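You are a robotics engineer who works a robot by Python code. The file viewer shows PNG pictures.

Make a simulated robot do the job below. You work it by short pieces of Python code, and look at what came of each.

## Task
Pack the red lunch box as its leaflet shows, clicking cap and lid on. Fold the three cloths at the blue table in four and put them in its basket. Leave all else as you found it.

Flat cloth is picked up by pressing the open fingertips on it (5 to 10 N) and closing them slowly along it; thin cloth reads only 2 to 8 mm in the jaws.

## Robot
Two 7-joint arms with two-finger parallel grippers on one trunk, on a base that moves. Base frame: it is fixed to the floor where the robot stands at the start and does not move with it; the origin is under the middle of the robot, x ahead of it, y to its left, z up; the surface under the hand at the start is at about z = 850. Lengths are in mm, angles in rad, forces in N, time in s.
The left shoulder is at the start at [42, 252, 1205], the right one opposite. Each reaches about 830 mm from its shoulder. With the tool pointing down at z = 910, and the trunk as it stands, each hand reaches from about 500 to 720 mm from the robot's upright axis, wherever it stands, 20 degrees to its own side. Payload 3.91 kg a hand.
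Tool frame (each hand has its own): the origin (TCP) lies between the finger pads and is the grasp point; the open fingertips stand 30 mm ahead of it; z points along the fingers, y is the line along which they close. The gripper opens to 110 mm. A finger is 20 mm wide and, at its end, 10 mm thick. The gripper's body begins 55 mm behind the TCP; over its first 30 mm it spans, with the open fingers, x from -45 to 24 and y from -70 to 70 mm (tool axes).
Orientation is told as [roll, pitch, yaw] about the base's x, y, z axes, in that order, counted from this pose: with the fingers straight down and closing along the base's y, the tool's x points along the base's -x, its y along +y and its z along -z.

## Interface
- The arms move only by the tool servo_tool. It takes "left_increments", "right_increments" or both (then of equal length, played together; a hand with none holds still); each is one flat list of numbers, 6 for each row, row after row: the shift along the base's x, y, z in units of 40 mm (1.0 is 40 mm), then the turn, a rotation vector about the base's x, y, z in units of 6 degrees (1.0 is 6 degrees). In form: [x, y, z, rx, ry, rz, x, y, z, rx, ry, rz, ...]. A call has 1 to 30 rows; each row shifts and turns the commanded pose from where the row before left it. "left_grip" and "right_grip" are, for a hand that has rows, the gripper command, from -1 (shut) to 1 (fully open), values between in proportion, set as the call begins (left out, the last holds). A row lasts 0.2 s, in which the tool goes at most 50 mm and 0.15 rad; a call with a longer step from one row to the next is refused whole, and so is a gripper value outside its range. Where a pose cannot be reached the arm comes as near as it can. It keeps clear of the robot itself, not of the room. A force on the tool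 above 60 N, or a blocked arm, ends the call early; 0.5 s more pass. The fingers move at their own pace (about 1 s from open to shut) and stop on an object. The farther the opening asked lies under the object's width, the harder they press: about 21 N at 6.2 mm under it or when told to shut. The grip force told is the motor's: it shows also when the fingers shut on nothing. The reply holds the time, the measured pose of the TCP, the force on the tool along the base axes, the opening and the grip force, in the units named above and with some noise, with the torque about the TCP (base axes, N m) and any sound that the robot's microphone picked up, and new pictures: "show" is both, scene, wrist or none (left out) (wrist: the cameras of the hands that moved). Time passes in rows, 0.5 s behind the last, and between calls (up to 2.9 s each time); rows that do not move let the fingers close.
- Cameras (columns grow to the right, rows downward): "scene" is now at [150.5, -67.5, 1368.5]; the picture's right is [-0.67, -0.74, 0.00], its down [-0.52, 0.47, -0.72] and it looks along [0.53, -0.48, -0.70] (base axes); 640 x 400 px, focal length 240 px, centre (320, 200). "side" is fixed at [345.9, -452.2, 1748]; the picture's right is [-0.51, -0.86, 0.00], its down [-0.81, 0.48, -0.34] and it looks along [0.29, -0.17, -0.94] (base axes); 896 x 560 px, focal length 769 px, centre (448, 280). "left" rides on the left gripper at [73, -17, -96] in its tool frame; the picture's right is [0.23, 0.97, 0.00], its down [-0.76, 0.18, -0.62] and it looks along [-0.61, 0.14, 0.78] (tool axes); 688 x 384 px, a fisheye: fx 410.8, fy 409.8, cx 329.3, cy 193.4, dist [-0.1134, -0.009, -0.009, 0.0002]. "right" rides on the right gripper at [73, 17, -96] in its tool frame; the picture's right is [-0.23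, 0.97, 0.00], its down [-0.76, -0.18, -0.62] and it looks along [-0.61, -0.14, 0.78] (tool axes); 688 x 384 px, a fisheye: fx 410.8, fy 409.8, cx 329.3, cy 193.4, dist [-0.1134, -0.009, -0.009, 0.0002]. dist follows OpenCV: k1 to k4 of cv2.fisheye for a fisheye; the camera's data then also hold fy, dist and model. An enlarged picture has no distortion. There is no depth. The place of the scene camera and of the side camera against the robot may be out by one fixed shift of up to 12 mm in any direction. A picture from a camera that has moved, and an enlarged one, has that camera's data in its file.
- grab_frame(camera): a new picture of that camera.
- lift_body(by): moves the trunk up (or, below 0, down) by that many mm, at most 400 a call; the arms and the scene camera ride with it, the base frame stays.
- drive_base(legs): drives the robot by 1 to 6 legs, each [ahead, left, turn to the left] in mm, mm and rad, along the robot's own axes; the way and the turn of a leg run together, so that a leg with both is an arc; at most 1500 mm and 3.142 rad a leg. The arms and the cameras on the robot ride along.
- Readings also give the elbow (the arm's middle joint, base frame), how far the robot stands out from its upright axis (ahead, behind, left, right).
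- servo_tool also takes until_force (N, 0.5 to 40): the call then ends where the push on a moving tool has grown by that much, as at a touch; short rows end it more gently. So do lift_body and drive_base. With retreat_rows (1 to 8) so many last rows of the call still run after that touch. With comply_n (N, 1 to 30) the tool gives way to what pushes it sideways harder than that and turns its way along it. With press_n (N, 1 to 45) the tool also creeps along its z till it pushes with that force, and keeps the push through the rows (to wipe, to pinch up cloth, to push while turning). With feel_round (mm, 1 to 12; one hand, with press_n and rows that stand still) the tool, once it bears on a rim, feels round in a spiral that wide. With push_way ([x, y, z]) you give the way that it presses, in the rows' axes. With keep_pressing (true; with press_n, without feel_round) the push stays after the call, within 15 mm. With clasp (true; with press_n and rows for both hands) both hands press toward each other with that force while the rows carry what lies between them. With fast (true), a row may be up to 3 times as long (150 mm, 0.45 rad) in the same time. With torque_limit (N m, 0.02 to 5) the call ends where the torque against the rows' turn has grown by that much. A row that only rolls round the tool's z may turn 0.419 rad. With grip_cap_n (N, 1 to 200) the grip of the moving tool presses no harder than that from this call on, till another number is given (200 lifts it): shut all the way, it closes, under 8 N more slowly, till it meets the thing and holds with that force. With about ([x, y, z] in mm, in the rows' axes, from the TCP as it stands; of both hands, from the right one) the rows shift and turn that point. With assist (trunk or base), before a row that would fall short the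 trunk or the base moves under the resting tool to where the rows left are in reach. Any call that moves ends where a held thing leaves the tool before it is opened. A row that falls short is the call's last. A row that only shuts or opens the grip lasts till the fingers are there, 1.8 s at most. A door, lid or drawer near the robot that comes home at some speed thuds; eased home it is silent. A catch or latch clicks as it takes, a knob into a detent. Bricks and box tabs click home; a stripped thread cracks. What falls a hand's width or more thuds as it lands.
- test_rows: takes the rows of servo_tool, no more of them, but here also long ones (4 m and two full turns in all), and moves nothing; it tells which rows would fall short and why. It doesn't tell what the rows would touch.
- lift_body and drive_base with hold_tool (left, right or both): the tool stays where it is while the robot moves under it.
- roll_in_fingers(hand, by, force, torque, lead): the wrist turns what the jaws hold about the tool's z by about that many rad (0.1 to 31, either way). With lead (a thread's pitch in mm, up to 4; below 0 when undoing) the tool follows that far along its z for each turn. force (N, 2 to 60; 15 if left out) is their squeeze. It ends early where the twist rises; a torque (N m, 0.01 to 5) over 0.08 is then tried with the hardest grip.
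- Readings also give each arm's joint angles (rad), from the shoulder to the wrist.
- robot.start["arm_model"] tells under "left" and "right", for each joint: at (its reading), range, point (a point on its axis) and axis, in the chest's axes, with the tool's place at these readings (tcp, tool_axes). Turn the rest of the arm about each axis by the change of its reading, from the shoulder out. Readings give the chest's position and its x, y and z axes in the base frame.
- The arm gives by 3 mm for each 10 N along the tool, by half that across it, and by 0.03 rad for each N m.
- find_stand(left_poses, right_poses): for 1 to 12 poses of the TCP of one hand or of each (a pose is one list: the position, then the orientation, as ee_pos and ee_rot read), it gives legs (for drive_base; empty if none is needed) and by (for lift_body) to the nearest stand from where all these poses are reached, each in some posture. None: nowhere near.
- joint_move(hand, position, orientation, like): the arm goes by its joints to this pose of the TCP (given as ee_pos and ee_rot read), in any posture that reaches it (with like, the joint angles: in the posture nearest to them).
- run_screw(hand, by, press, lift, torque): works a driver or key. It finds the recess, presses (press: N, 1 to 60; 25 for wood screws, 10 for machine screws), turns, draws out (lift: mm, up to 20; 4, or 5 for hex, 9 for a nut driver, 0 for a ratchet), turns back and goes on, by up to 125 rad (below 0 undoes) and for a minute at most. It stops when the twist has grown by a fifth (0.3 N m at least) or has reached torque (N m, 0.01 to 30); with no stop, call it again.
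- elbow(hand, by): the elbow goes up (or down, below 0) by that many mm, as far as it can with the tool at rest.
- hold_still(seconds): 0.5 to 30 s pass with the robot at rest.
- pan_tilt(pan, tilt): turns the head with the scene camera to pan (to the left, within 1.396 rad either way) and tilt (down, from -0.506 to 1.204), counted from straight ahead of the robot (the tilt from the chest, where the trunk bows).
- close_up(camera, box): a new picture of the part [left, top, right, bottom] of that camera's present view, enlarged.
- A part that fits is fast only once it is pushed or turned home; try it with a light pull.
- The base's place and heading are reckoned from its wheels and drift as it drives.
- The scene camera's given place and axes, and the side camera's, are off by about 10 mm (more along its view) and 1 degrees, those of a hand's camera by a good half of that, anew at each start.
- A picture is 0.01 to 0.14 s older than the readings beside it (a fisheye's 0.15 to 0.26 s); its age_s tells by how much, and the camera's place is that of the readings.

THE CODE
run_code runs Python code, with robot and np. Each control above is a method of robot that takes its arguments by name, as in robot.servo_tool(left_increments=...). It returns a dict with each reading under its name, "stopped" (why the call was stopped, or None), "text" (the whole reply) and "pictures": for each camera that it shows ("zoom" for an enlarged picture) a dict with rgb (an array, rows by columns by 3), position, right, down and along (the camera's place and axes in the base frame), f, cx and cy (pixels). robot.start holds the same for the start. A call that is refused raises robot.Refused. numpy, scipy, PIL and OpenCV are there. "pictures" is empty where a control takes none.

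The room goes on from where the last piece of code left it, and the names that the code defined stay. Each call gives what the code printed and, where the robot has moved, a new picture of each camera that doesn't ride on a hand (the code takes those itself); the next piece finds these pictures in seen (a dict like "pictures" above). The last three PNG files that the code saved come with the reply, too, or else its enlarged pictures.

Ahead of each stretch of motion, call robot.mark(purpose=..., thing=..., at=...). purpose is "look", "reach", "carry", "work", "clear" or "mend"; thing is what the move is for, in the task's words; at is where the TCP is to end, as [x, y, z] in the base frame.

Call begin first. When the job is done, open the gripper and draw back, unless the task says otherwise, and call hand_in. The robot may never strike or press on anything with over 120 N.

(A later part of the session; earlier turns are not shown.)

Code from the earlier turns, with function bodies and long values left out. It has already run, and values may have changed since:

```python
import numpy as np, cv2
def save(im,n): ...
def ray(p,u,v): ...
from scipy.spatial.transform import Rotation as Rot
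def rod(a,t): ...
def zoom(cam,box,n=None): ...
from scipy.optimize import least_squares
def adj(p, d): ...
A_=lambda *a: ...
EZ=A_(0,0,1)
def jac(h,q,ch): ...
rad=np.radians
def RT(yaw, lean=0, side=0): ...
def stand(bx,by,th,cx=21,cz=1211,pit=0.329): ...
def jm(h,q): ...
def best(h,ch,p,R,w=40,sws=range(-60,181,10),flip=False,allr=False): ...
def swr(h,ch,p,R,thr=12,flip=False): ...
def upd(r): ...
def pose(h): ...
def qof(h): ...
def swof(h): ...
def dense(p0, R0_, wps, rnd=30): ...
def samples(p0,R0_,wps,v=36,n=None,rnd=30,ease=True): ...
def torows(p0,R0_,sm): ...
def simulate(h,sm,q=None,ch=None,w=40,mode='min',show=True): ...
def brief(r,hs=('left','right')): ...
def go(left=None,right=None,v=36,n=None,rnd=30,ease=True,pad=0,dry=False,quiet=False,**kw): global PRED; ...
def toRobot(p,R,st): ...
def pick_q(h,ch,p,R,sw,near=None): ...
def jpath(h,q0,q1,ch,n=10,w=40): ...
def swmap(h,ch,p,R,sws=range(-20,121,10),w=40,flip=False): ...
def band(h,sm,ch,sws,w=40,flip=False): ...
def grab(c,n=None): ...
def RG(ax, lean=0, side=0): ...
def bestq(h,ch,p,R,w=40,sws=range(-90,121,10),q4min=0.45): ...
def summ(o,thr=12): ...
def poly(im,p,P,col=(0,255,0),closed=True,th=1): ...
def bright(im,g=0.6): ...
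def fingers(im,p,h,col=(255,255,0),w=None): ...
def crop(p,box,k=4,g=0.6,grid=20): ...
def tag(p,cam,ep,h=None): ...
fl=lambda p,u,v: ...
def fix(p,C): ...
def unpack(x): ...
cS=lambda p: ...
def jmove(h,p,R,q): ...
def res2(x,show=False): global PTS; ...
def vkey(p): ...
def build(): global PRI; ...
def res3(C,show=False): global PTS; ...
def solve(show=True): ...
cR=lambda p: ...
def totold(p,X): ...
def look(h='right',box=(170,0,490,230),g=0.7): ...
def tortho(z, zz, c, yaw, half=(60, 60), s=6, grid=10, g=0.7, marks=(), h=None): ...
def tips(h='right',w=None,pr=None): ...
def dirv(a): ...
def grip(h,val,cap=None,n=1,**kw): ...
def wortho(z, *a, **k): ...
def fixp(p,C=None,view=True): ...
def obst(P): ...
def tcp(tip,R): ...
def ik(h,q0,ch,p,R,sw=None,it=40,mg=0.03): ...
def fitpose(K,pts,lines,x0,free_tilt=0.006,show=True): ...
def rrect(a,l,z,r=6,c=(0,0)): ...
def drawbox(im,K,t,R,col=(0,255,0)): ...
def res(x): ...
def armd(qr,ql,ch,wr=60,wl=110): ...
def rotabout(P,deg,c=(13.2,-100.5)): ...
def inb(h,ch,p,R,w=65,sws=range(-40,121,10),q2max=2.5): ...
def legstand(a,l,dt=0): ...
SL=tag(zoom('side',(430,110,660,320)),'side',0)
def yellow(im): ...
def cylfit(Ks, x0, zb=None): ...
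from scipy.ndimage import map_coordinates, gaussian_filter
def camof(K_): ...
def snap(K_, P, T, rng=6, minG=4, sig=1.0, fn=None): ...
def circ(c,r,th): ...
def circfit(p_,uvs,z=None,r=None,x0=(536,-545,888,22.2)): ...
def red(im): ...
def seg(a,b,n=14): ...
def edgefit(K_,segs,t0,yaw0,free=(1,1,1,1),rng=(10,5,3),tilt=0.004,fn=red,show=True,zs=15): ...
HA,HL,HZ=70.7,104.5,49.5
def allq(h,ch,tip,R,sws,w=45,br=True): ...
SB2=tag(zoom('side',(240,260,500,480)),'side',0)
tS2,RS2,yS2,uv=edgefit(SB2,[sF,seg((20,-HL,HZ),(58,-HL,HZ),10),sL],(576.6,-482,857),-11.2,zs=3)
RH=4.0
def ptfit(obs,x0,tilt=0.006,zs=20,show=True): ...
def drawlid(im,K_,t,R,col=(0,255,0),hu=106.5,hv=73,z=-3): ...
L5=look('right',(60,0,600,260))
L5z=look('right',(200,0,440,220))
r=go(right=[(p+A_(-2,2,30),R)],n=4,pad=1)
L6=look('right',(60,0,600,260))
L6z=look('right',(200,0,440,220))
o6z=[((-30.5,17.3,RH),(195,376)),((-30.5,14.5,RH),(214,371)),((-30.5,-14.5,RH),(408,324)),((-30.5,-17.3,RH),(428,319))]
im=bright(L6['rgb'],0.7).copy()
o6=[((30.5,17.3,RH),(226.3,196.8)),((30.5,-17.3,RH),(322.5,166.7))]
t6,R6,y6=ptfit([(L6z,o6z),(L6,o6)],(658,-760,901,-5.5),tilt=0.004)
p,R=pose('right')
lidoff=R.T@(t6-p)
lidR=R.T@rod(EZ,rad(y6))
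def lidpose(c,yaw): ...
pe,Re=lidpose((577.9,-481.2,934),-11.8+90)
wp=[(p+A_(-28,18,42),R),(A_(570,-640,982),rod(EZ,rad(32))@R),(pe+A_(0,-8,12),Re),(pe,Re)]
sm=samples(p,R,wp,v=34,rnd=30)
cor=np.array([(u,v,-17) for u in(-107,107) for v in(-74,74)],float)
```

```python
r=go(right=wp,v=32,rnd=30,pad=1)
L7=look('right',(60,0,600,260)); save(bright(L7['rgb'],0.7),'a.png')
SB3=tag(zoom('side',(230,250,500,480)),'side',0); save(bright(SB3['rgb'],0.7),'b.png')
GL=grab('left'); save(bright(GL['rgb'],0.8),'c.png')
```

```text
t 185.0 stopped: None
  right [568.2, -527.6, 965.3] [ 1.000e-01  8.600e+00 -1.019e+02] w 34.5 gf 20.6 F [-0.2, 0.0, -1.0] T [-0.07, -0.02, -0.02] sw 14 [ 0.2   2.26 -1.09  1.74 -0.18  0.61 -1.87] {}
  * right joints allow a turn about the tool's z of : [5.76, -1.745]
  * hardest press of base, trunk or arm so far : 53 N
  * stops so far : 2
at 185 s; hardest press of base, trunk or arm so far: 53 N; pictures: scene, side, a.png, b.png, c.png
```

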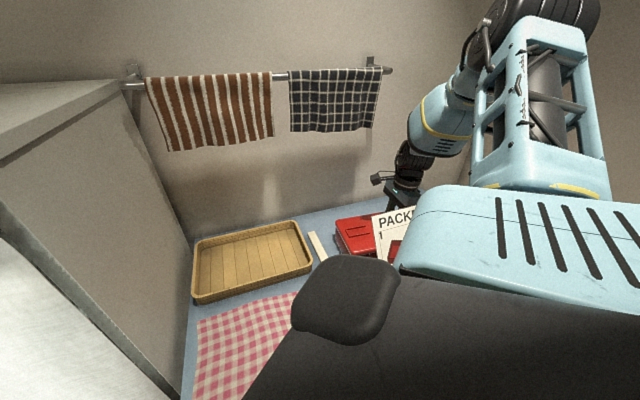

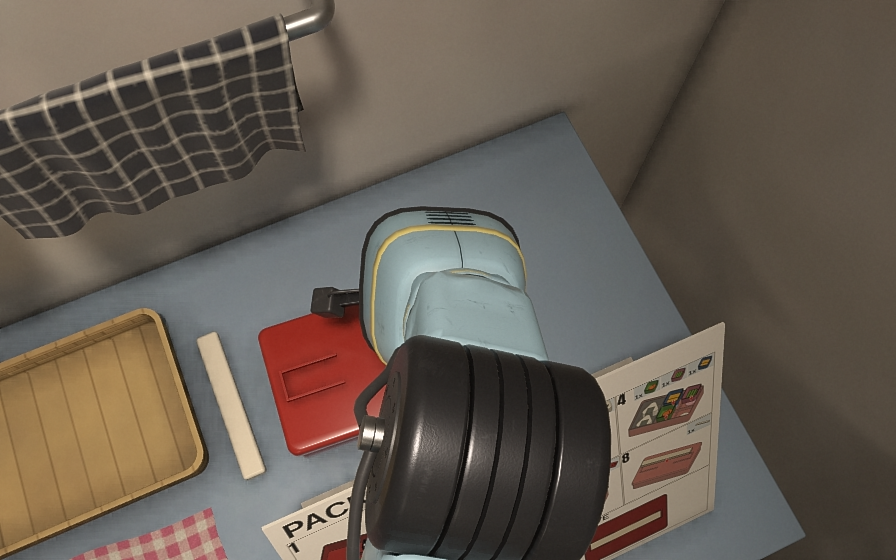

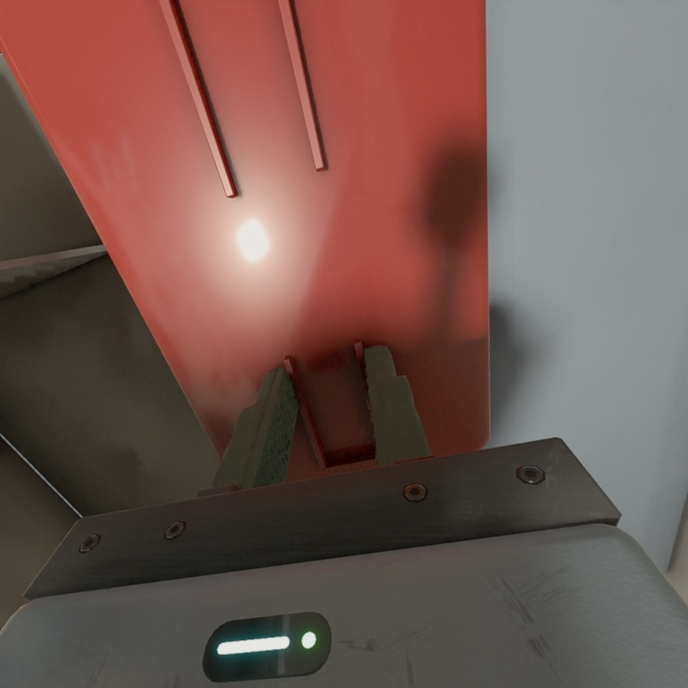

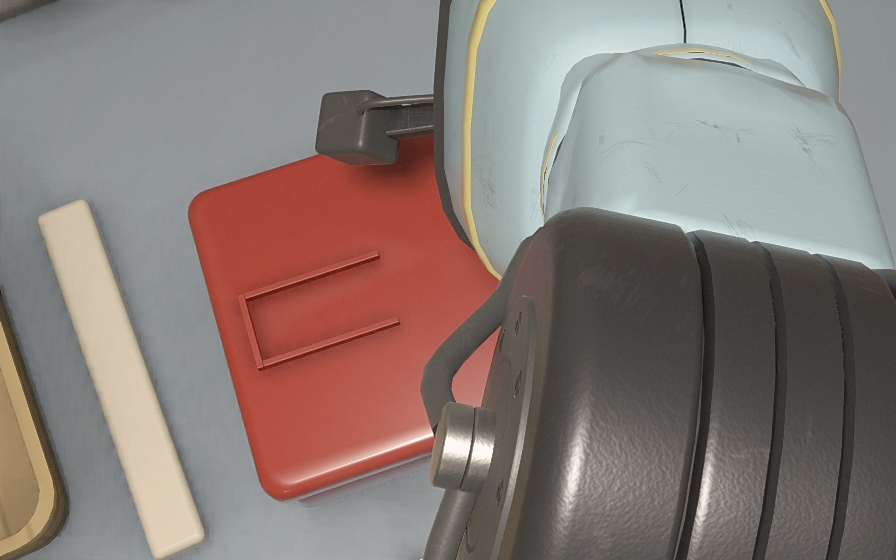

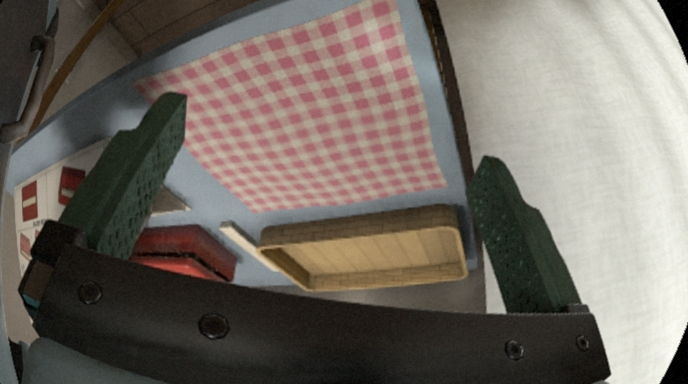

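```python
ZL=tag(zoom('left',(125,200,245,320)),'left',0); save(bright(ZL['rgb'][::-1,::-1].copy(),0.6),'a.png')
ZS=tag(zoom('scene',(310,200,400,270)),'scene',0); save(bright(ZS['rgb'],0.7),'b.png')
ZD=tag(zoom('side',(240,320,400,470)),'side',0); save(bright(ZD['rgb'],0.7),'c.png')
print(ZS['rgb'].shape,ZD['rgb'].shape)
```

```text
(400, 640, 3) (560, 896, 3)
at 185 s; hardest press of base, trunk or arm so far: 53 N; pictures: a.png, b.png, c.png
```

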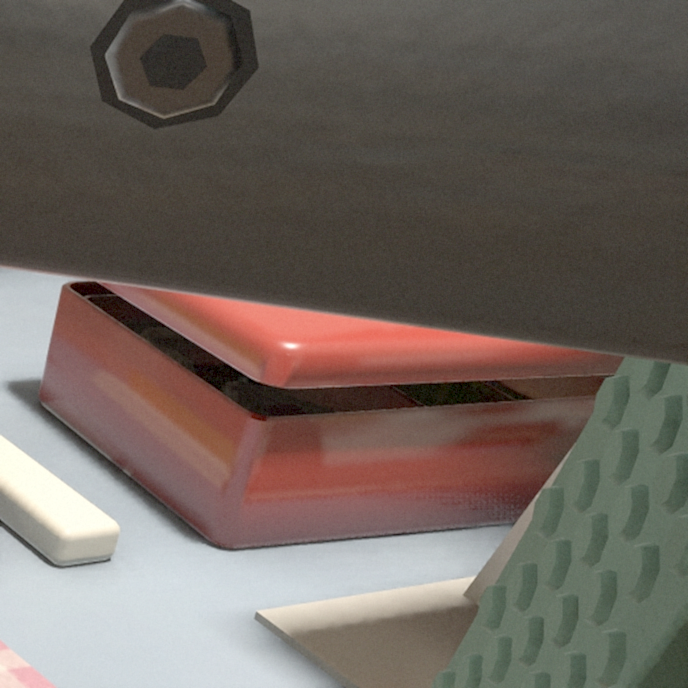

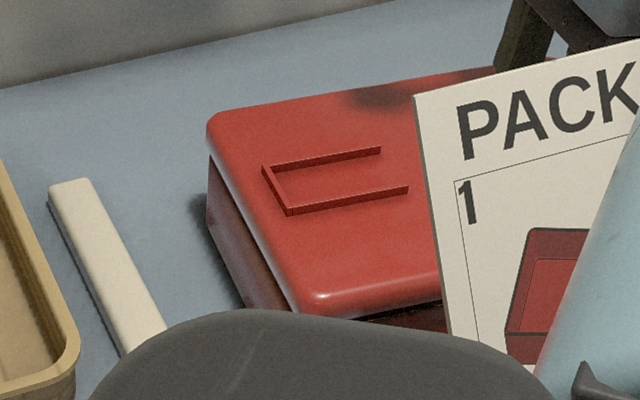

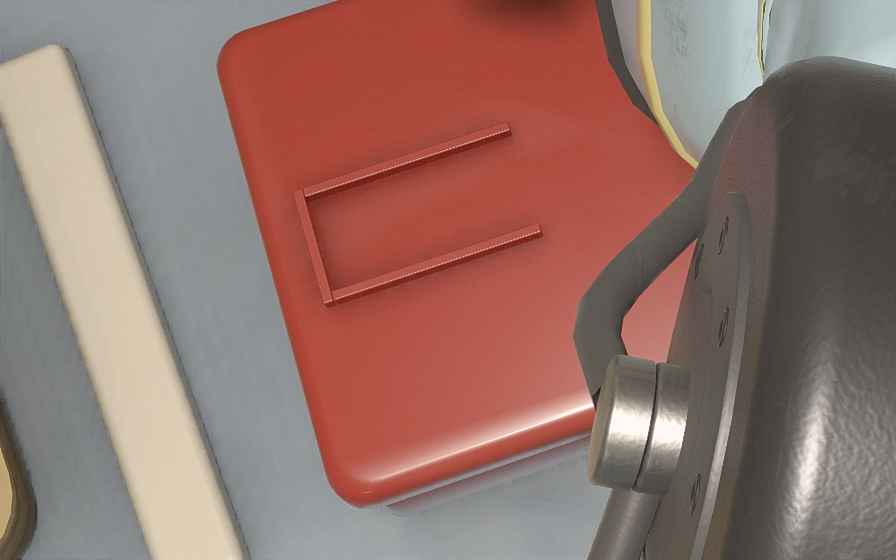

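```python
fl=lambda x,y:(688-x,688-y)
def linres(p_,t,R,m1,m2,uvs,sg=0.3):
    a=t+R@A_(*m1);d=R@(A_(*m2)-A_(*m1));d/=np.linalg.norm(d); e=[]
    for uv in uvs:
        n=np.cross(d,ray(p_,*uv));n/=np.linalg.norm(n);e.append((a-p_['position'])@n/sg)
    return e
def ptres(p_,t,R,m,uv,sg=0.3): return list(np.cross(t+R@A_(*m)-p_['position'],ray(p_,*uv))/sg)
def PP(x): return np.array(x[:3]),Rot.from_rotvec([x[4],x[5],0]).as_matrix()@rod(EZ,rad(x[3]))
def refine(K_,uvs,rng=5,fn=None):
    # snap hand-picked points of one line to the strongest edge
    uvs=np.array(uvs,float); a,b=uvs[0],uvs[-1]; t=(b-a)/np.linalg.norm(b-a); n=np.array([t[1],-t[0]]); im=K_['rgb'].astype(float); im=gaussian_filter(fn(im) if fn else im,(1,1,0)); s=np.arange(-rng,rng+.01,.25); out=[]
    for f in np.linspace(0,1,5):
        c=a+(b-a)*f; q=c+s[:,None]*n-0.5
        v=np.mean([np.stack([map_coordinates(im[...,k],[q[:,1]+j*t[1],q[:,0]+j*t[0]],order=1,mode='nearest') for k in range(im.shape[2])],1) for j in np.linspace(-5,5,7)],0)
        g=np.linalg.norm(np.gradient(v,axis=0),axis=1); out.append(c+s[g.argmax()]*n)
    return np.array(out)
bl=dict(lt=refine(ZL,[fl(80,299),fl(235,404)],3),nt=refine(ZL,[fl(290,418),fl(570,399)],3),lb=refine(ZL,[fl(55,413),fl(200,534)],3),nb=refine(ZL,[fl(250,546),fl(490,526)],3),v=refine(ZL,[fl(62,300),fl(44,385)],4))
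ll=dict(l=refine(ZL,[fl(120,299),fl(245,373)],4),n=refine(ZL,[fl(300,387),fl(590,377)],4))
sd=dict(l=refine(ZD,[(222,90),(323,465)],fn=red),f=refine(ZD,[(250,27),(320,6)],fn=red),n=refine(ZD,[(400,499),(575,441)],3))
sl=dict(far=refine(SL,[(245,136),(440,53)],fn=red),right=refine(SL,[(490,75),(668,375)],fn=red),near=refine(SL,[(430,524),(655,421)],4),left=refine(SL,[(220,185),(385,500)],4))
im=bright(ZL['rgb'],0.6).copy()
for v in list(bl.values())+list(ll.values()):
    for u in v: cv2.circle(im,(int(u[0]),int(u[1])),2,(0,255,0),-1)
save(im[::-1,::-1].copy(),'a.png')
im=bright(SL['rgb'],0.6).copy()
for v in sl.values():
    for u in v: cv2.circle(im,(int(u[0]),int(u[1])),2,(0,255,0),-1)
save(im,'b.png')
pZD=camof(ZD); pSL=camof(SL)
def rsall(x):
    t,R=PP(x[:6]); hu,hv,Hh=x[6:9]; cl=x[9:15]; t0,R0_=PP([x[15],x[16],857+Hh,x[17],0,0]); ue,ui,vo=x[18:21]; e=[]
    pl_=adj(ZL,cl)
    for k,(m1,m2) in dict(lt=((0,HL,49.7),(1,HL,49.7)),nt=((-HA,0,49.7),(-HA,1,49.7)),lb=((0,HL,.3),(1,HL,.3)),nb=((-HA,0,.3),(-HA,1,.3))).items(): e+=linres(pl_,tS2,RS2,m1,m2,bl[k],0.5)
    # far-left corner silhouette (corner radius 8)
    c=tS2+RS2@A_(HA-8,HL-8,25); dv=c-pl_['position']; nn=np.cross(EZ,dv); nn/=np.linalg.norm(nn); m=RS2.T@(c+8*nn-tS2); e+=linres(pl_,tS2,RS2,m,m+EZ,bl['v'],1.0)
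    e+=linres(pl_,t,R,(hu,0,-Hh),(hu,1,-Hh),ll['l'],0.5)+linres(pl_,t,R,(0,hv,-Hh),(1,hv,-Hh),ll['n'],0.5)
    for m,uv in[((ue,-vo,RH),(294,191)),((ue,vo,RH),(326,306)),((ui,-vo,RH),(506,122)),((ui,vo,RH),(542,232))]: e+=ptres(pZD,t,R,m,uv)
    e+=linres(pZD,t,R,(hu,0,-6),(hu,1,-6),sd['l'])+linres(pZD,t,R,(0,-hv,-5),(1,-hv,-5),sd['f'])+linres(pZD,t,R,(0,hv,-Hh),(1,hv,-Hh),sd['n'],0.5)
    for m,uv in[((-ui,vo,RH),(439.5,335)),((-ui,-vo,RH),(504,306)),((-ue,vo,RH),(504,451)),((-ue,-vo,RH),(570,421)),((ue,vo,RH),(321,120)),((ue,-vo,RH),(386,94))]: e+=ptres(pSL,t0,R0_,m,uv,0.6)
    e+=linres(pSL,t0,R0_,(hu,0,-5),(hu,1,-5),sl['far'])+linres(pSL,t0,R0_,(0,-hv,-5),(1,-hv,-5),sl['right'])+linres(pSL,t0,R0_,(-hu,0,-Hh),(-hu,1,-Hh),sl['near'],0.6)+linres(pSL,t0,R0_,(0,hv,-Hh),(1,hv,-Hh),sl['left'],0.6)
    e+=list(cl[:3]/12)+list(cl[3:]/0.02)+[x[4]/0.02,x[5]/0.02]
    return np.array(e)
x0=[574,-484,937,79,0,0,107,73.5,17,0,0,0,0,0,0,648,-770,-5,94.5,30.3,17.2]
s=least_squares(rsall,x0,x_scale=[1]*4+[.01]*2+[1]*6+[.01]*3+[1]*6,loss='soft_l1'); X=s.x
cov=np.linalg.inv(s.jac.T@s.jac); sg=np.sqrt(np.diag(cov))
print(X.round(3)); print(sg.round(2)); print(np.round(s.fun,1))
t,R=PP(X[:6]); print('lid in box',RS2.T@(t-tS2),'dyaw',X[3]-90-yS2,'tilt',np.degrees(Rot.from_matrix(RS2.T@R@rod(EZ,-np.pi/2)).as_rotvec()))
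```

```text
[ 5.73187e+02 -4.84193e+02  9.29603e+02  7.89320e+01  2.00000e-02
 -5.00000e-03  1.07730e+02  7.35600e+01  1.36990e+01 -1.92840e+01
 -3.86300e+00  2.30350e+01 -8.00000e-03  1.50000e-02  1.40000e-02
  6.47426e+02 -7.71315e+02 -5.27100e+00  9.44220e+01  2.98610e+01
  1.76530e+01]
[0.55 0.27 1.92 0.2  0.01 0.01 0.38 0.34 1.7  5.54 3.29 2.96 0.   0.01
 0.   0.47 0.48 0.11 0.36 0.34 0.21]
[ 0.8  0.8  0.2  0.2 -0.4  0.3  0.4  0.5  0.3  0.3 -0.2 -0.4 -0.7 -0.7
 -0.9  0.5  0.1 -0.3 -0.2  0.2  0.5  0.4  0.2  0.1  0.4  0.8  0.4 -0.
 -0.6 -1.1 -0.6 -0.6 -0.1  0.1 -0.  -0.7 -1.3 -0.3 -0.3  0.2 -0.1 -0.1
 -1.4 -0.  -2.  -1.6 -0.5 -0.2  0.1  0.5  0.7  0.9  0.2  0.1  0.1  0.1
  0.  -2.7 -2.6 -2.6 -2.6 -2.6 -0.5  1.4 -0.6  0.7  0.7 -0.1 -0.8  0.7
 -0.4  0.2  0.3 -0.1 -0.9 -0.9 -0.1 -0.9 -0.1 -0.3  0.1  0.2 -0.2 -0.1
 -0.4 -1.3 -0.9 -0.5 -0.5 -0.1  0.5  0.5  0.6  0.6  0.6  0.6  0.6  0.6
  0.6  0.6 -1.6 -0.3  1.9 -0.4  0.7  0.7  1.  -0.2]
lid in box [-0.43529083  0.19940975 72.88808038] dyaw -0.09435154344917152 tilt [ 1.16367904 -0.02925473 -0.09443049]
at 185 s; hardest press of base, trunk or arm so far: 53 N; pictures: a.png, b.png
```

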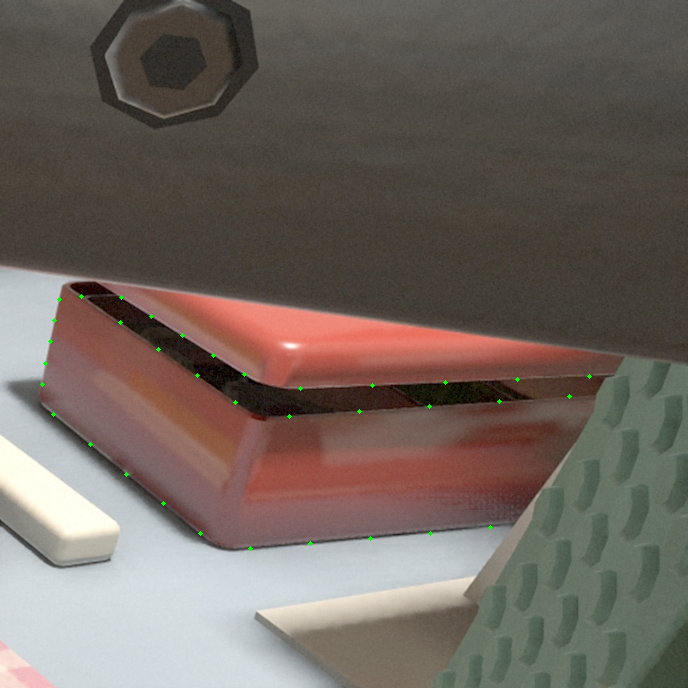

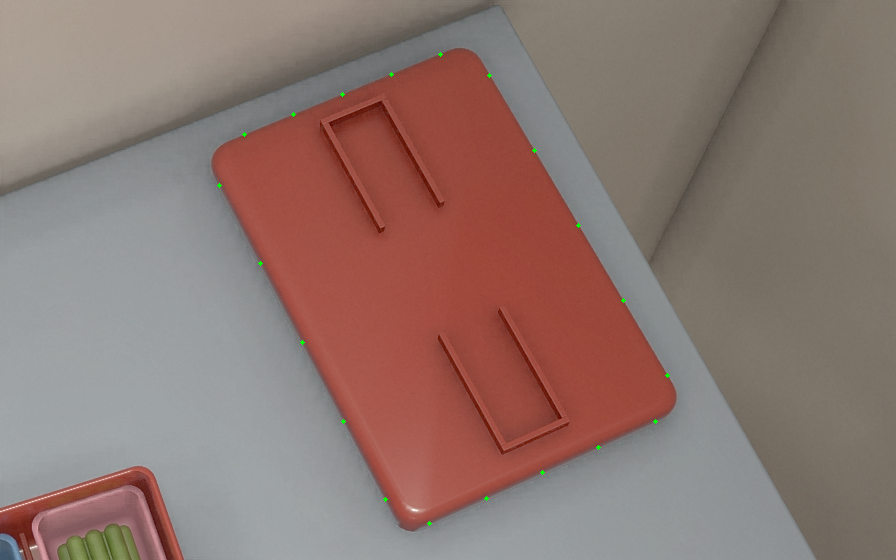

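```python
p,R=pose('right'); Rt=rod(RS2[:,0],rad(-0.6))@R; c=p+R@lidoff
pt=c+A_(0.4,-0.2,0)-Rt@lidoff
r=go(right=[(pt+A_(0,0,-4),Rt),(pt+A_(0,0,-24),Rt)],n=9,ease=False,rnd=2,until_force=4,pad=1)
print(r.get('heard')); print(pose('right')[0]-p)
ZL=tag(zoom('left',(125,200,245,320)),'left',0); save(bright(ZL['rgb'][::-1,::-1].copy(),0.6),'a.png')
```

```text
t 186.7 stopped: stopped in row 6 (right hand): the force on the tool changed by as much as was asked; the commanded pose now lies on the row's line, as far along as the tool got
  right [569.5, -527.8, 955.7] [   0.2    7.8 -101.9] w 34.5 gf 20.9 F [-0.2, 0.1, -1.3] T [-0.07, -0.01, -0.02] sw 13 [ 0.17  2.25 -1.08  1.73 -0.19  0.59 -1.85] {}
  * right joints allow a turn about the tool's z of : [5.76, -1.745]
  * hardest press of base, trunk or arm so far : 53 N
  * stops so far : 2
  * stopped in row 6 (right hand) : the force on the tool changed by as much as was asked; the commanded pose now lies on the row's line, as far along as the tool got
None
[ 1.3 -0.2 -9.6]
at 187 s; hardest press of base, trunk or arm so far: 53 N; pictures: scene, side, a.png
```

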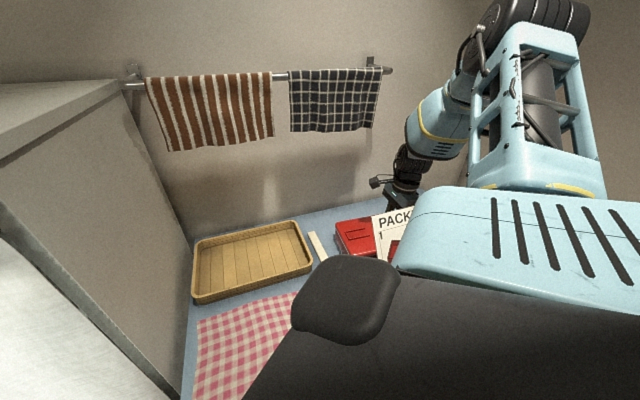

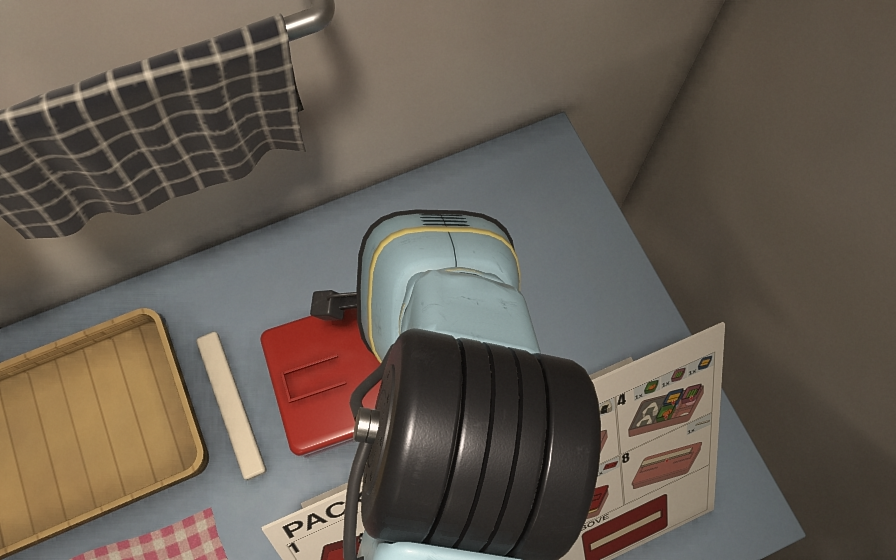

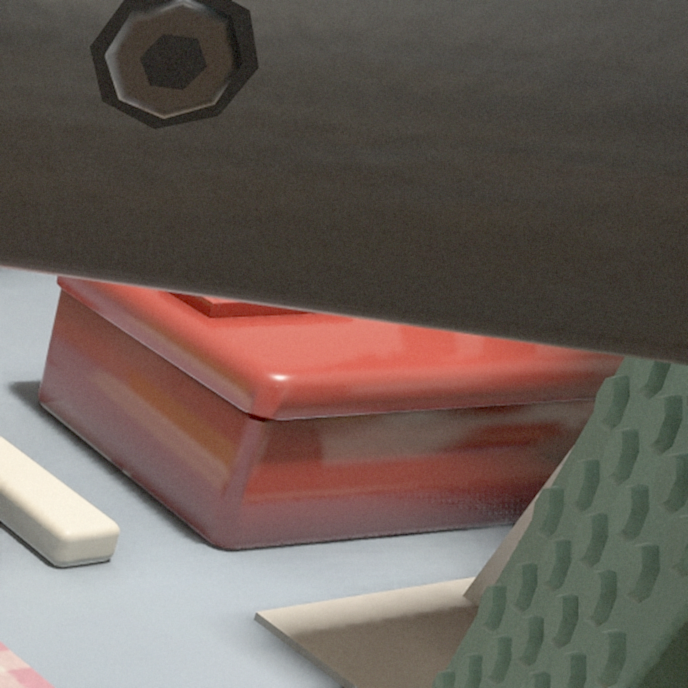

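```python
ZD0=ZD; ZD=tag(zoom('side',(240,320,400,470)),'side',0); save(bright(ZD['rgb'],0.7),'b.png')
Z1=tag(zoom('left',(160,215,240,295)),'left',0); save(bright(Z1['rgb'][::-1,::-1].copy(),0.6),'a.png')
ZS=tag(zoom('scene',(310,200,400,270)),'scene',0); save(bright(ZS['rgb'],0.6),'c.png')
```

```text
at 187 s; hardest press of base, trunk or arm so far: 53 N; pictures: b.png, a.png, c.png
```

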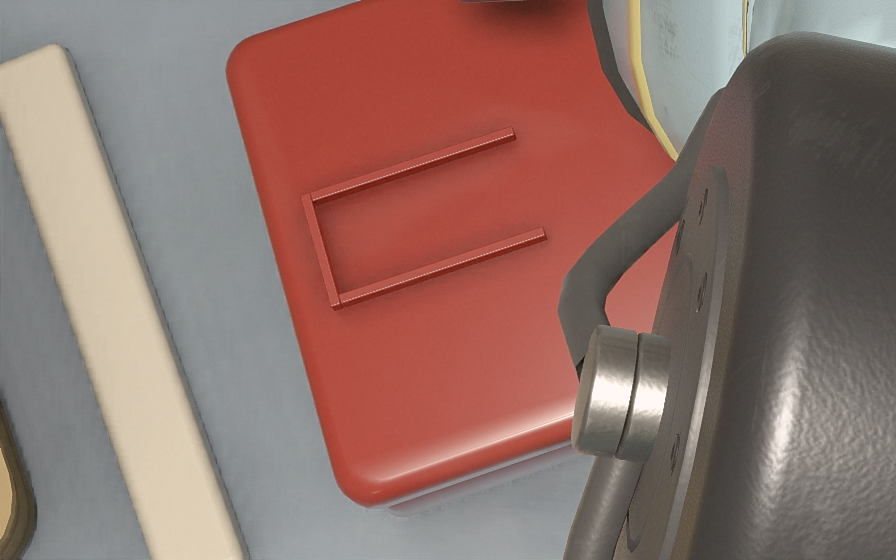

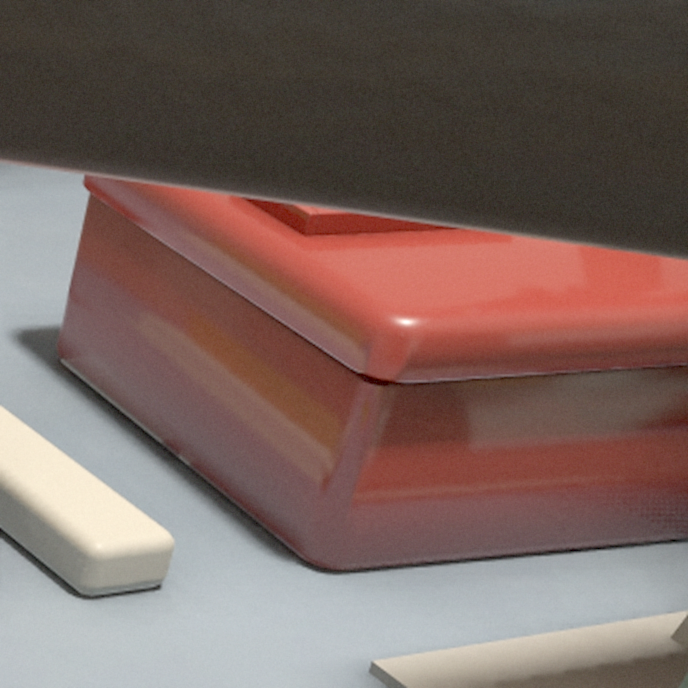

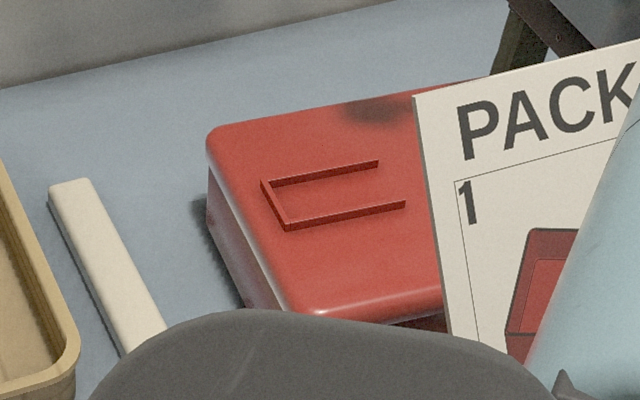

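```python
pZD=camof(ZD)
sd=dict(l=refine(ZD,[(231,92),(331,466)],fn=red),f=refine(ZD,[(260,32),(345,6)],fn=red),n=refine(ZD,[(400,498),(560,445)],3))
ll=dict(l=refine(ZL,[fl(80,302),fl(235,407)],4),n=refine(ZL,[fl(300,419),fl(570,402)],4))
hu,hv,Hh=X[6:9]; ue,ui,vo=X[18:21]; cl=X[9:15]; pl_=adj(ZL,cl)
def rs2(x):
    t,R=PP(x); e=[]
    e+=linres(pl_,t,R,(hu,0,-Hh),(hu,1,-Hh),ll['l'],0.5)+linres(pl_,t,R,(0,hv,-Hh),(1,hv,-Hh),ll['n'],0.5)
    for m,uv in[((ue,-vo,RH),(302,196)),((ue,vo,RH),(333,309)),((ui,-vo,RH),(512,127)),((ui,vo,RH),(547,235))]: e+=ptres(pZD,t,R,m,uv)
    e+=linres(pZD,t,R,(hu,0,-6),(hu,1,-6),sd['l'])+linres(pZD,t,R,(0,-hv,-5),(1,-hv,-5),sd['f'])+linres(pZD,t,R,(0,hv,-Hh),(1,hv,-Hh),sd['n'],0.5)
    return np.array(e+[x[4]/0.02,x[5]/0.02])
s=least_squares(rs2,X[:6]+A_(0,0,-10,0,0,0) if False else X[:6]+np.array([0,0,-10,0,0,0]),x_scale=[1]*4+[.01]*2,loss='soft_l1'); Y=s.x
t,R=PP(Y); print('lid in box',RS2.T@(t-tS2),'dyaw',Y[3]-90-yS2,'tilt',np.degrees(Rot.from_matrix(RS2.T@R@rod(EZ,-np.pi/2)).as_rotvec())); print(s.fun.round(1))
# box outline as seen before, at rim height, against the lid's outline now
im=bright(ZD['rgb'],0.7).copy(); poly(im,pZD,np.array(rrect(HA,HL,50,8))@RS2.T+tS2,(0,255,255)); poly(im,pZD,np.array(rrect(HA,HL,0,8))@RS2.T+tS2,(0,255,0)); save(im,'a.png')
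im=bright(SB2['rgb'],0.7).copy(); poly(im,camof(SB2),np.array(rrect(HA,HL,50,8))@RS2.T+tS2,(0,255,255)); poly(im,camof(SB2),np.array(rrect(HA,HL,0,8))@RS2.T+tS2,(0,255,0)); save(cv2.resize(im[330:530,200:520],None,fx=3,fy=3,interpolation=cv2.INTER_CUBIC),'b.png')
```

```text
lid in box [ 0.8974156 -0.2793544 62.903927 ] dyaw -0.16375189416715585 tilt [ 0.42687021 -0.21801873 -0.1637103 ]
[ 0.7  0.4  0.1 -0.4 -0.8 -0.7 -0.4 -0.1  0.1  0.2 -0.5 -0.1 -0.2  0.2
  0.6  0.1 -0.8 -0.  -0.2 -2.7 -1.2 -0.7 -0.1  0.3  0.4  0.8  0.9  0.2
  0.1  0.3  0.3  0.2 -0.5 -0.3 -0.5 -2.6 -0.6  0.4 -0.3]
at 187 s; hardest press of base, trunk or arm so far: 53 N; pictures: a.png, b.png
```

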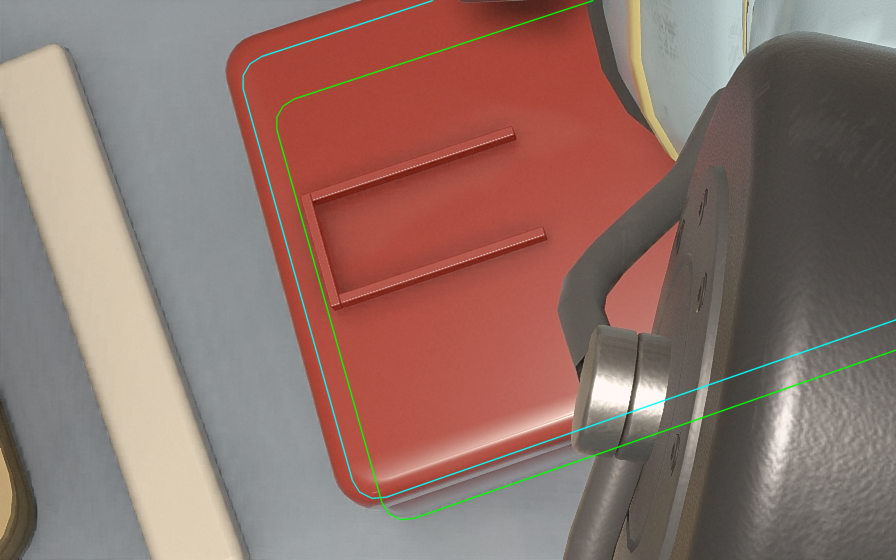

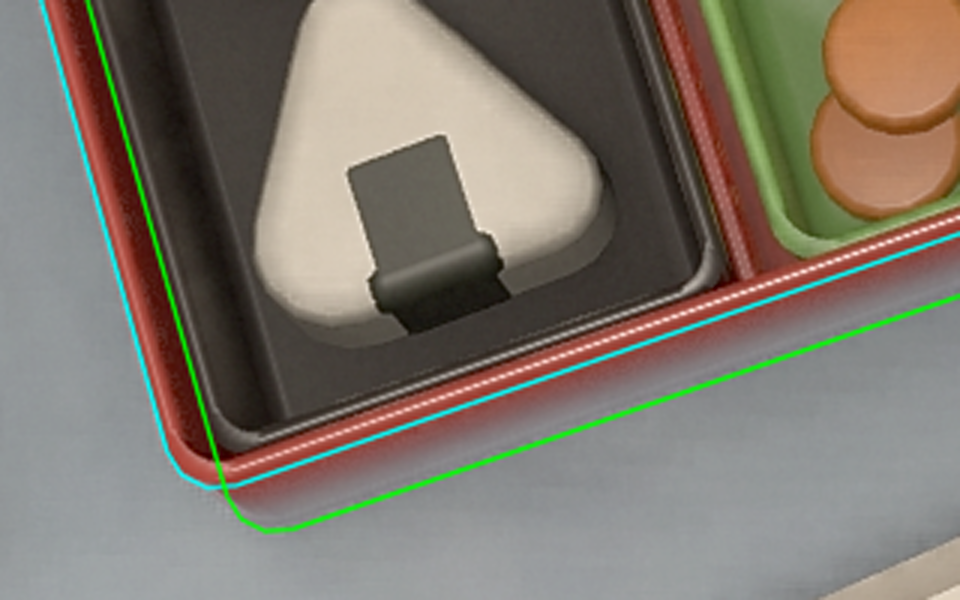

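```python
p,R=pose('right'); p_rim=p.copy()
d=-1.1*RS2[:,0]+0.3*RS2[:,1]; d[2]=0
rows=list(d/40)+[0,0,0.1/6]+[0,0,-2.5/40,0,0,0]*5
r=upd(robot.servo_tool(right_increments=[float(x) for x in rows],until_force=4)); brief(r,('right',)); print(r.get('heard')); print(pose('right')[0]-p)
Z1=tag(zoom('left',(160,215,240,295)),'left',0); save(bright(Z1['rgb'][::-1,::-1].copy(),0.6),'a.png')
```

```text
t 188.0 stopped: stopped in row 4 (right hand): the force on the tool changed by as much as was asked; the commanded pose now lies on the row's line, as far along as the tool got
  right [568.0, -527.2, 954.9] [   0.6    7.7 -101.9] w 34.5 gf 20.9 F [0.4, 0.2, -0.2] T [-0.16, -0.06, -0.02] sw 13 [ 0.18  2.25 -1.08  1.74 -0.19  0.57 -1.85] {'leaf': 79}
  * right joints allow a turn about the tool's z of : [5.76, -1.745]
  * hardest press of base, trunk or arm so far : 53 N
  * stops so far : 2
  * stopped in row 4 (right hand) : the force on the tool changed by as much as was asked; the commanded pose now lies on the row's line, as far along as the tool got
None
[-1.5  0.6 -0.8]
at 188 s; hardest press of base, trunk or arm so far: 53 N; pictures: scene, side, a.png
```

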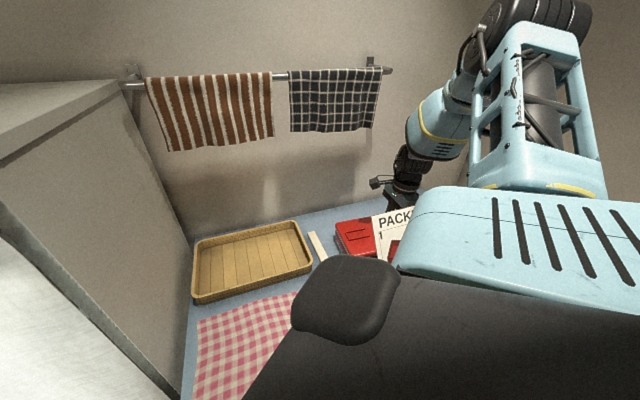

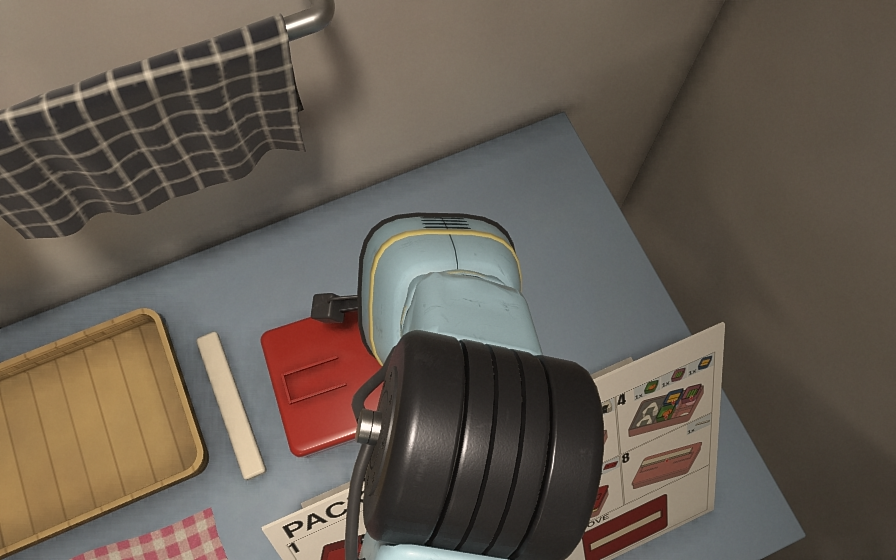

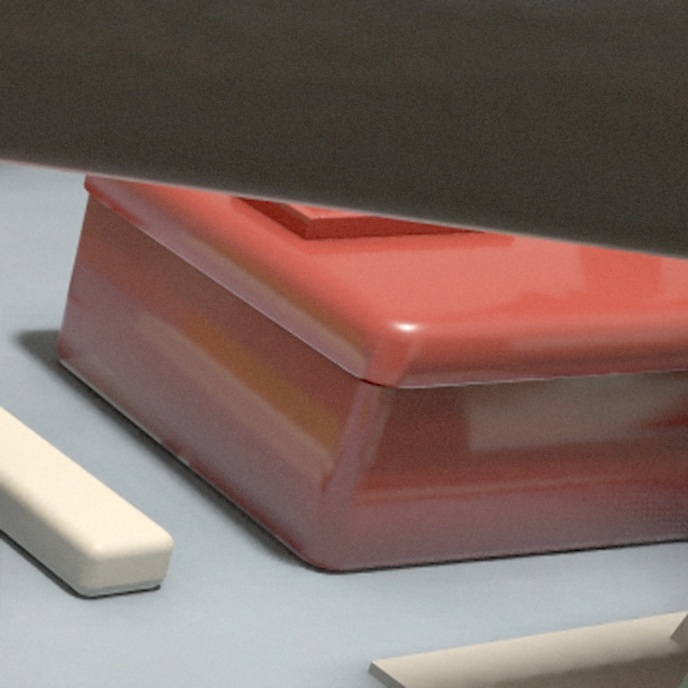

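```python
p,R=pose('right')
robot.mark(purpose='work',thing='lid',at=[float(x) for x in p+A_(0,0,-8)])
r=upd(robot.servo_tool(right_increments=[0.]*6*3,press_n=35,feel_round=3,push_way=[0,0,-1])); brief(r,('right',)); print(r.get('heard')); print(pose('right')[0]-p)
print([ (k,v) for k,v in r.items() if 'feel' in k or 'press' in k or 'went' in k])
Z1=tag(zoom('left',(160,215,240,295)),'left',0); save(bright(Z1['rgb'][::-1,::-1].copy(),0.6),'a.png')
```

```text
t 194.5 stopped: stopped in row 3 (right hand): it sank and bears again, or is held from two sides; the commanded pose is now the measured one
  right [566.9, -526.7, 947.4] [   5.2    7.6 -101.3] w 34.5 gf 21.1 F [0.1, 0.6, 0.8] T [-0.18, 0.15, 0.0] sw 15 [ 0.23  2.24 -1.12  1.8  -0.22  0.45 -1.86] {'leaf': 68}
  * left_mean force : [0.19, -0.11, -0.14]
  * right_mean force : [-0.99, 0.25, 11.72]
  * right joints allow a turn about the tool's z of : [5.934, -1.745]
  * the right tool went since the first touch : [-1.1, 0.2, -7.4]
  * hardest press of base, trunk or arm so far : 53 N
  * stops so far : 2
  * stopped in row 3 (right hand) : it sank and bears again, or is held from two sides; the commanded pose is now the measured one
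None
[-1.1  0.5 -7.5]
[('the right tool went since the first touch', [-1.1, 0.2, -7.4]), ('hardest press of base, trunk or arm so far', '53 N')]
at 195 s; hardest press of base, trunk or arm so far: 53 N; pictures: scene, side, a.png
```

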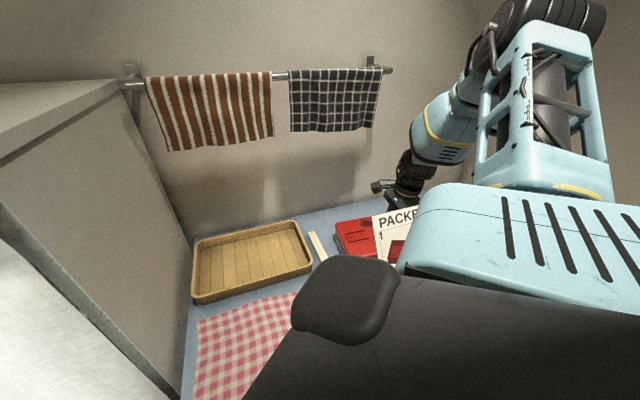

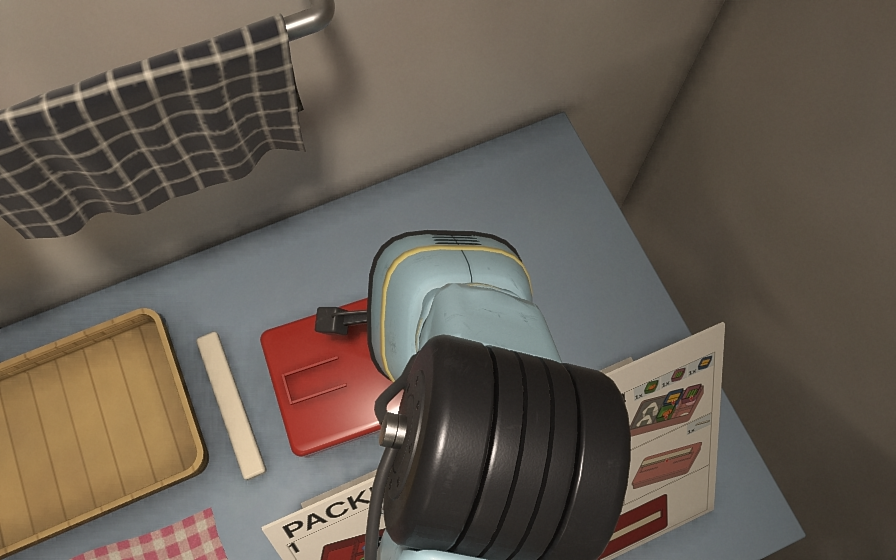

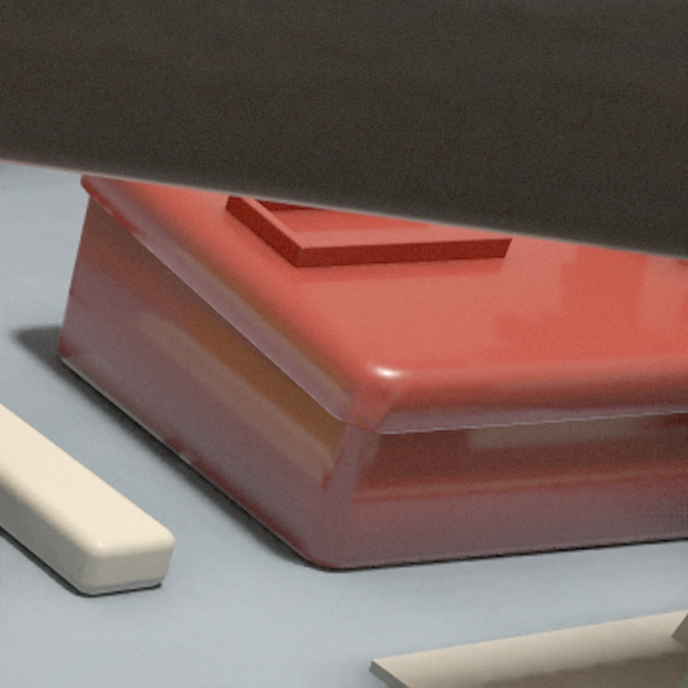

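```python
ZD=tag(zoom('side',(240,320,400,470)),'side',0); save(bright(ZD['rgb'],0.7),'b.png')
ZL=tag(zoom('left',(125,200,245,320)),'left',0); save(bright(ZL['rgb'][::-1,::-1].copy(),0.6),'a.png')
ZE=tag(zoom('side',(245,280,400,380)),'side',0); save(bright(ZE['rgb'],0.7),'c.png')
p,R=pose('right'); print('told lid',p+R@lidoff,np.degrees(Rot.from_matrix(RS2.T@R@lidR@rod(EZ,-np.pi/2)).as_rotvec()))
```

```text
told lid [ 578.90714751 -481.23390827  915.45653599] [-0.6413017  -5.03854451 -0.67837324]
at 195 s; hardest press of base, trunk or arm so far: 53 N; pictures: b.png, a.png, c.png
```

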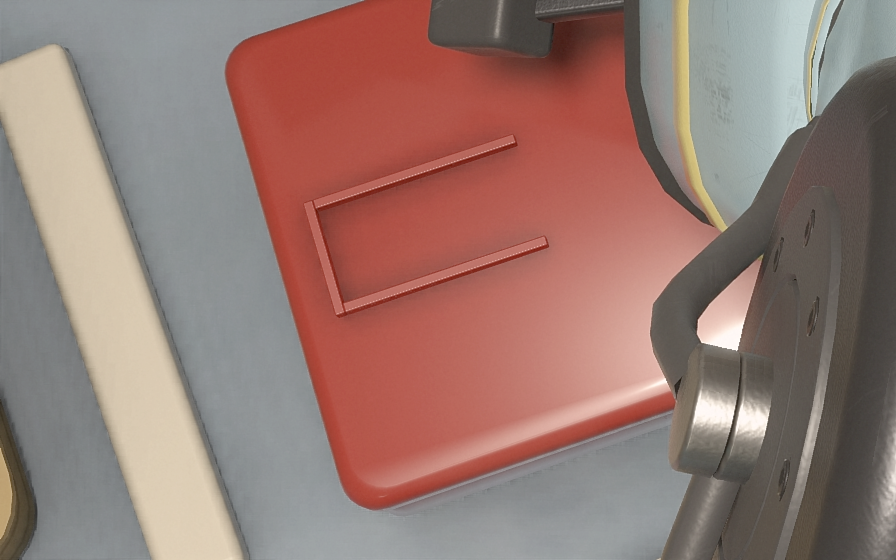

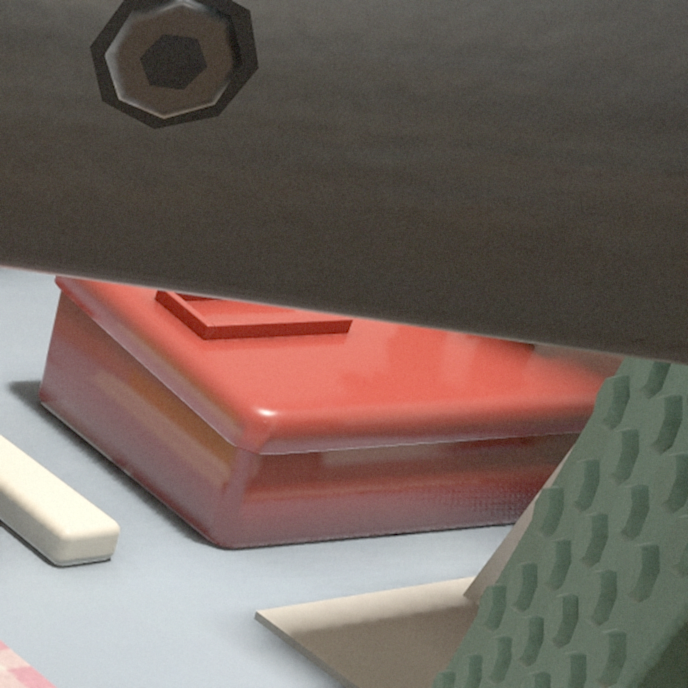

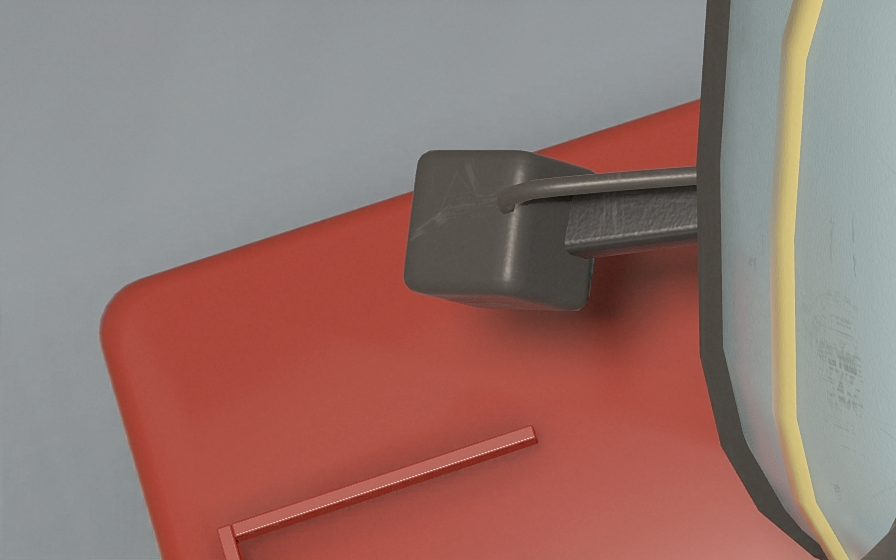

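```python
pZD=camof(ZD); pZE=camof(ZE)
def lidfit(ribs,sd,ll,se=None,x0=None):
    def rs2(x):
        t,R=PP(x); e=[]
        e+=linres(pl_,t,R,(hu,0,-Hh),(hu,1,-Hh),ll['l'],0.5)+linres(pl_,t,R,(0,hv,-Hh),(1,hv,-Hh),ll['n'],0.5)
        for m,uv in zip([(ue,-vo,RH),(ue,vo,RH),(ui,-vo,RH),(ui,vo,RH)],ribs): e+=ptres(pZD,t,R,m,uv)
        e+=linres(pZD,t,R,(hu,0,-6),(hu,1,-6),sd['l'])+linres(pZD,t,R,(0,-hv,-5),(1,-hv,-5),sd['f'])+linres(pZD,t,R,(0,hv,-Hh),(1,hv,-Hh),sd['n'],0.5)
        if se is not None: e+=linres(pZE,t,R,(0,-hv,-5),(1,-hv,-5),se)
        return np.array(e+[x[4]/0.1,x[5]/0.1])
    s=least_squares(rs2,Y if x0 is None else x0,x_scale=[1]*4+[.01]*2,loss='soft_l1'); Z=s.x
    t,R=PP(Z); print('lid in box',(RS2.T@(t-tS2)).round(1),'rot',np.degrees(Rot.from_matrix(RS2.T@R@rod(EZ,-np.pi/2)).as_rotvec()).round(2)); print(s.fun.round(1))
    for nm,m in dict(FL=(hu,-hv),NL=(hu,hv),FR=(-hu,-hv),NR=(-hu,hv)).items(): print(nm,(RS2.T@(t+R@A_(*m,-Hh)-tS2)).round(1))
    return Z
sd=dict(l=refine(ZD,[(230,92),(336,466)],fn=red),f=refine(ZD,[(260,34),(345,7)],fn=red),n=refine(ZD,[(400,504),(660,415)],3))
ll=dict(l=refine(ZL,[fl(75,300),fl(225,438)],4),n=refine(ZL,[fl(290,452),fl(560,434)],4))
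se=np.vstack([refine(ZE,[(150,277),(400,195)],fn=red),refine(ZE,[(560,144),(690,102)],fn=red)])
Z=lidfit([(304.5,203),(337.5,316),(513,135),(549,244)],sd,ll,se)
```

```text
lid in box [ 0.4  0.1 56.5] rot [ 0.51 -5.39 -0.14]
[-0.1 -0.   0.  -0.1 -0.2 -0.8 -0.7 -0.3  0.1  0.4 -0.5 -0.4 -0.2 -0.4
 -0.5 -0.2 -0.   0.2 -0.  -2.1 -1.3 -0.5 -0.2  0.3  0.5  0.7  0.9 -0.
 -0.1 -0.1  0.   0.2 -0.6 -0.7 -0.7 -0.7 -0.7 -0.2 -0.2  0.1 -0.  -0.1
  0.   0.1  0.1  0.2  0.2 -0.1 -0.9]
FL [ 75.1 107.8  50.8]
NL [-71.3 108.2  36.9]
FR [  74.7 -107.7   48.8]
NR [ -71.8 -107.2   35. ]
at 195 s; hardest press of base, trunk or arm so far: 53 N; pictures: none, as the robot has not moved
```

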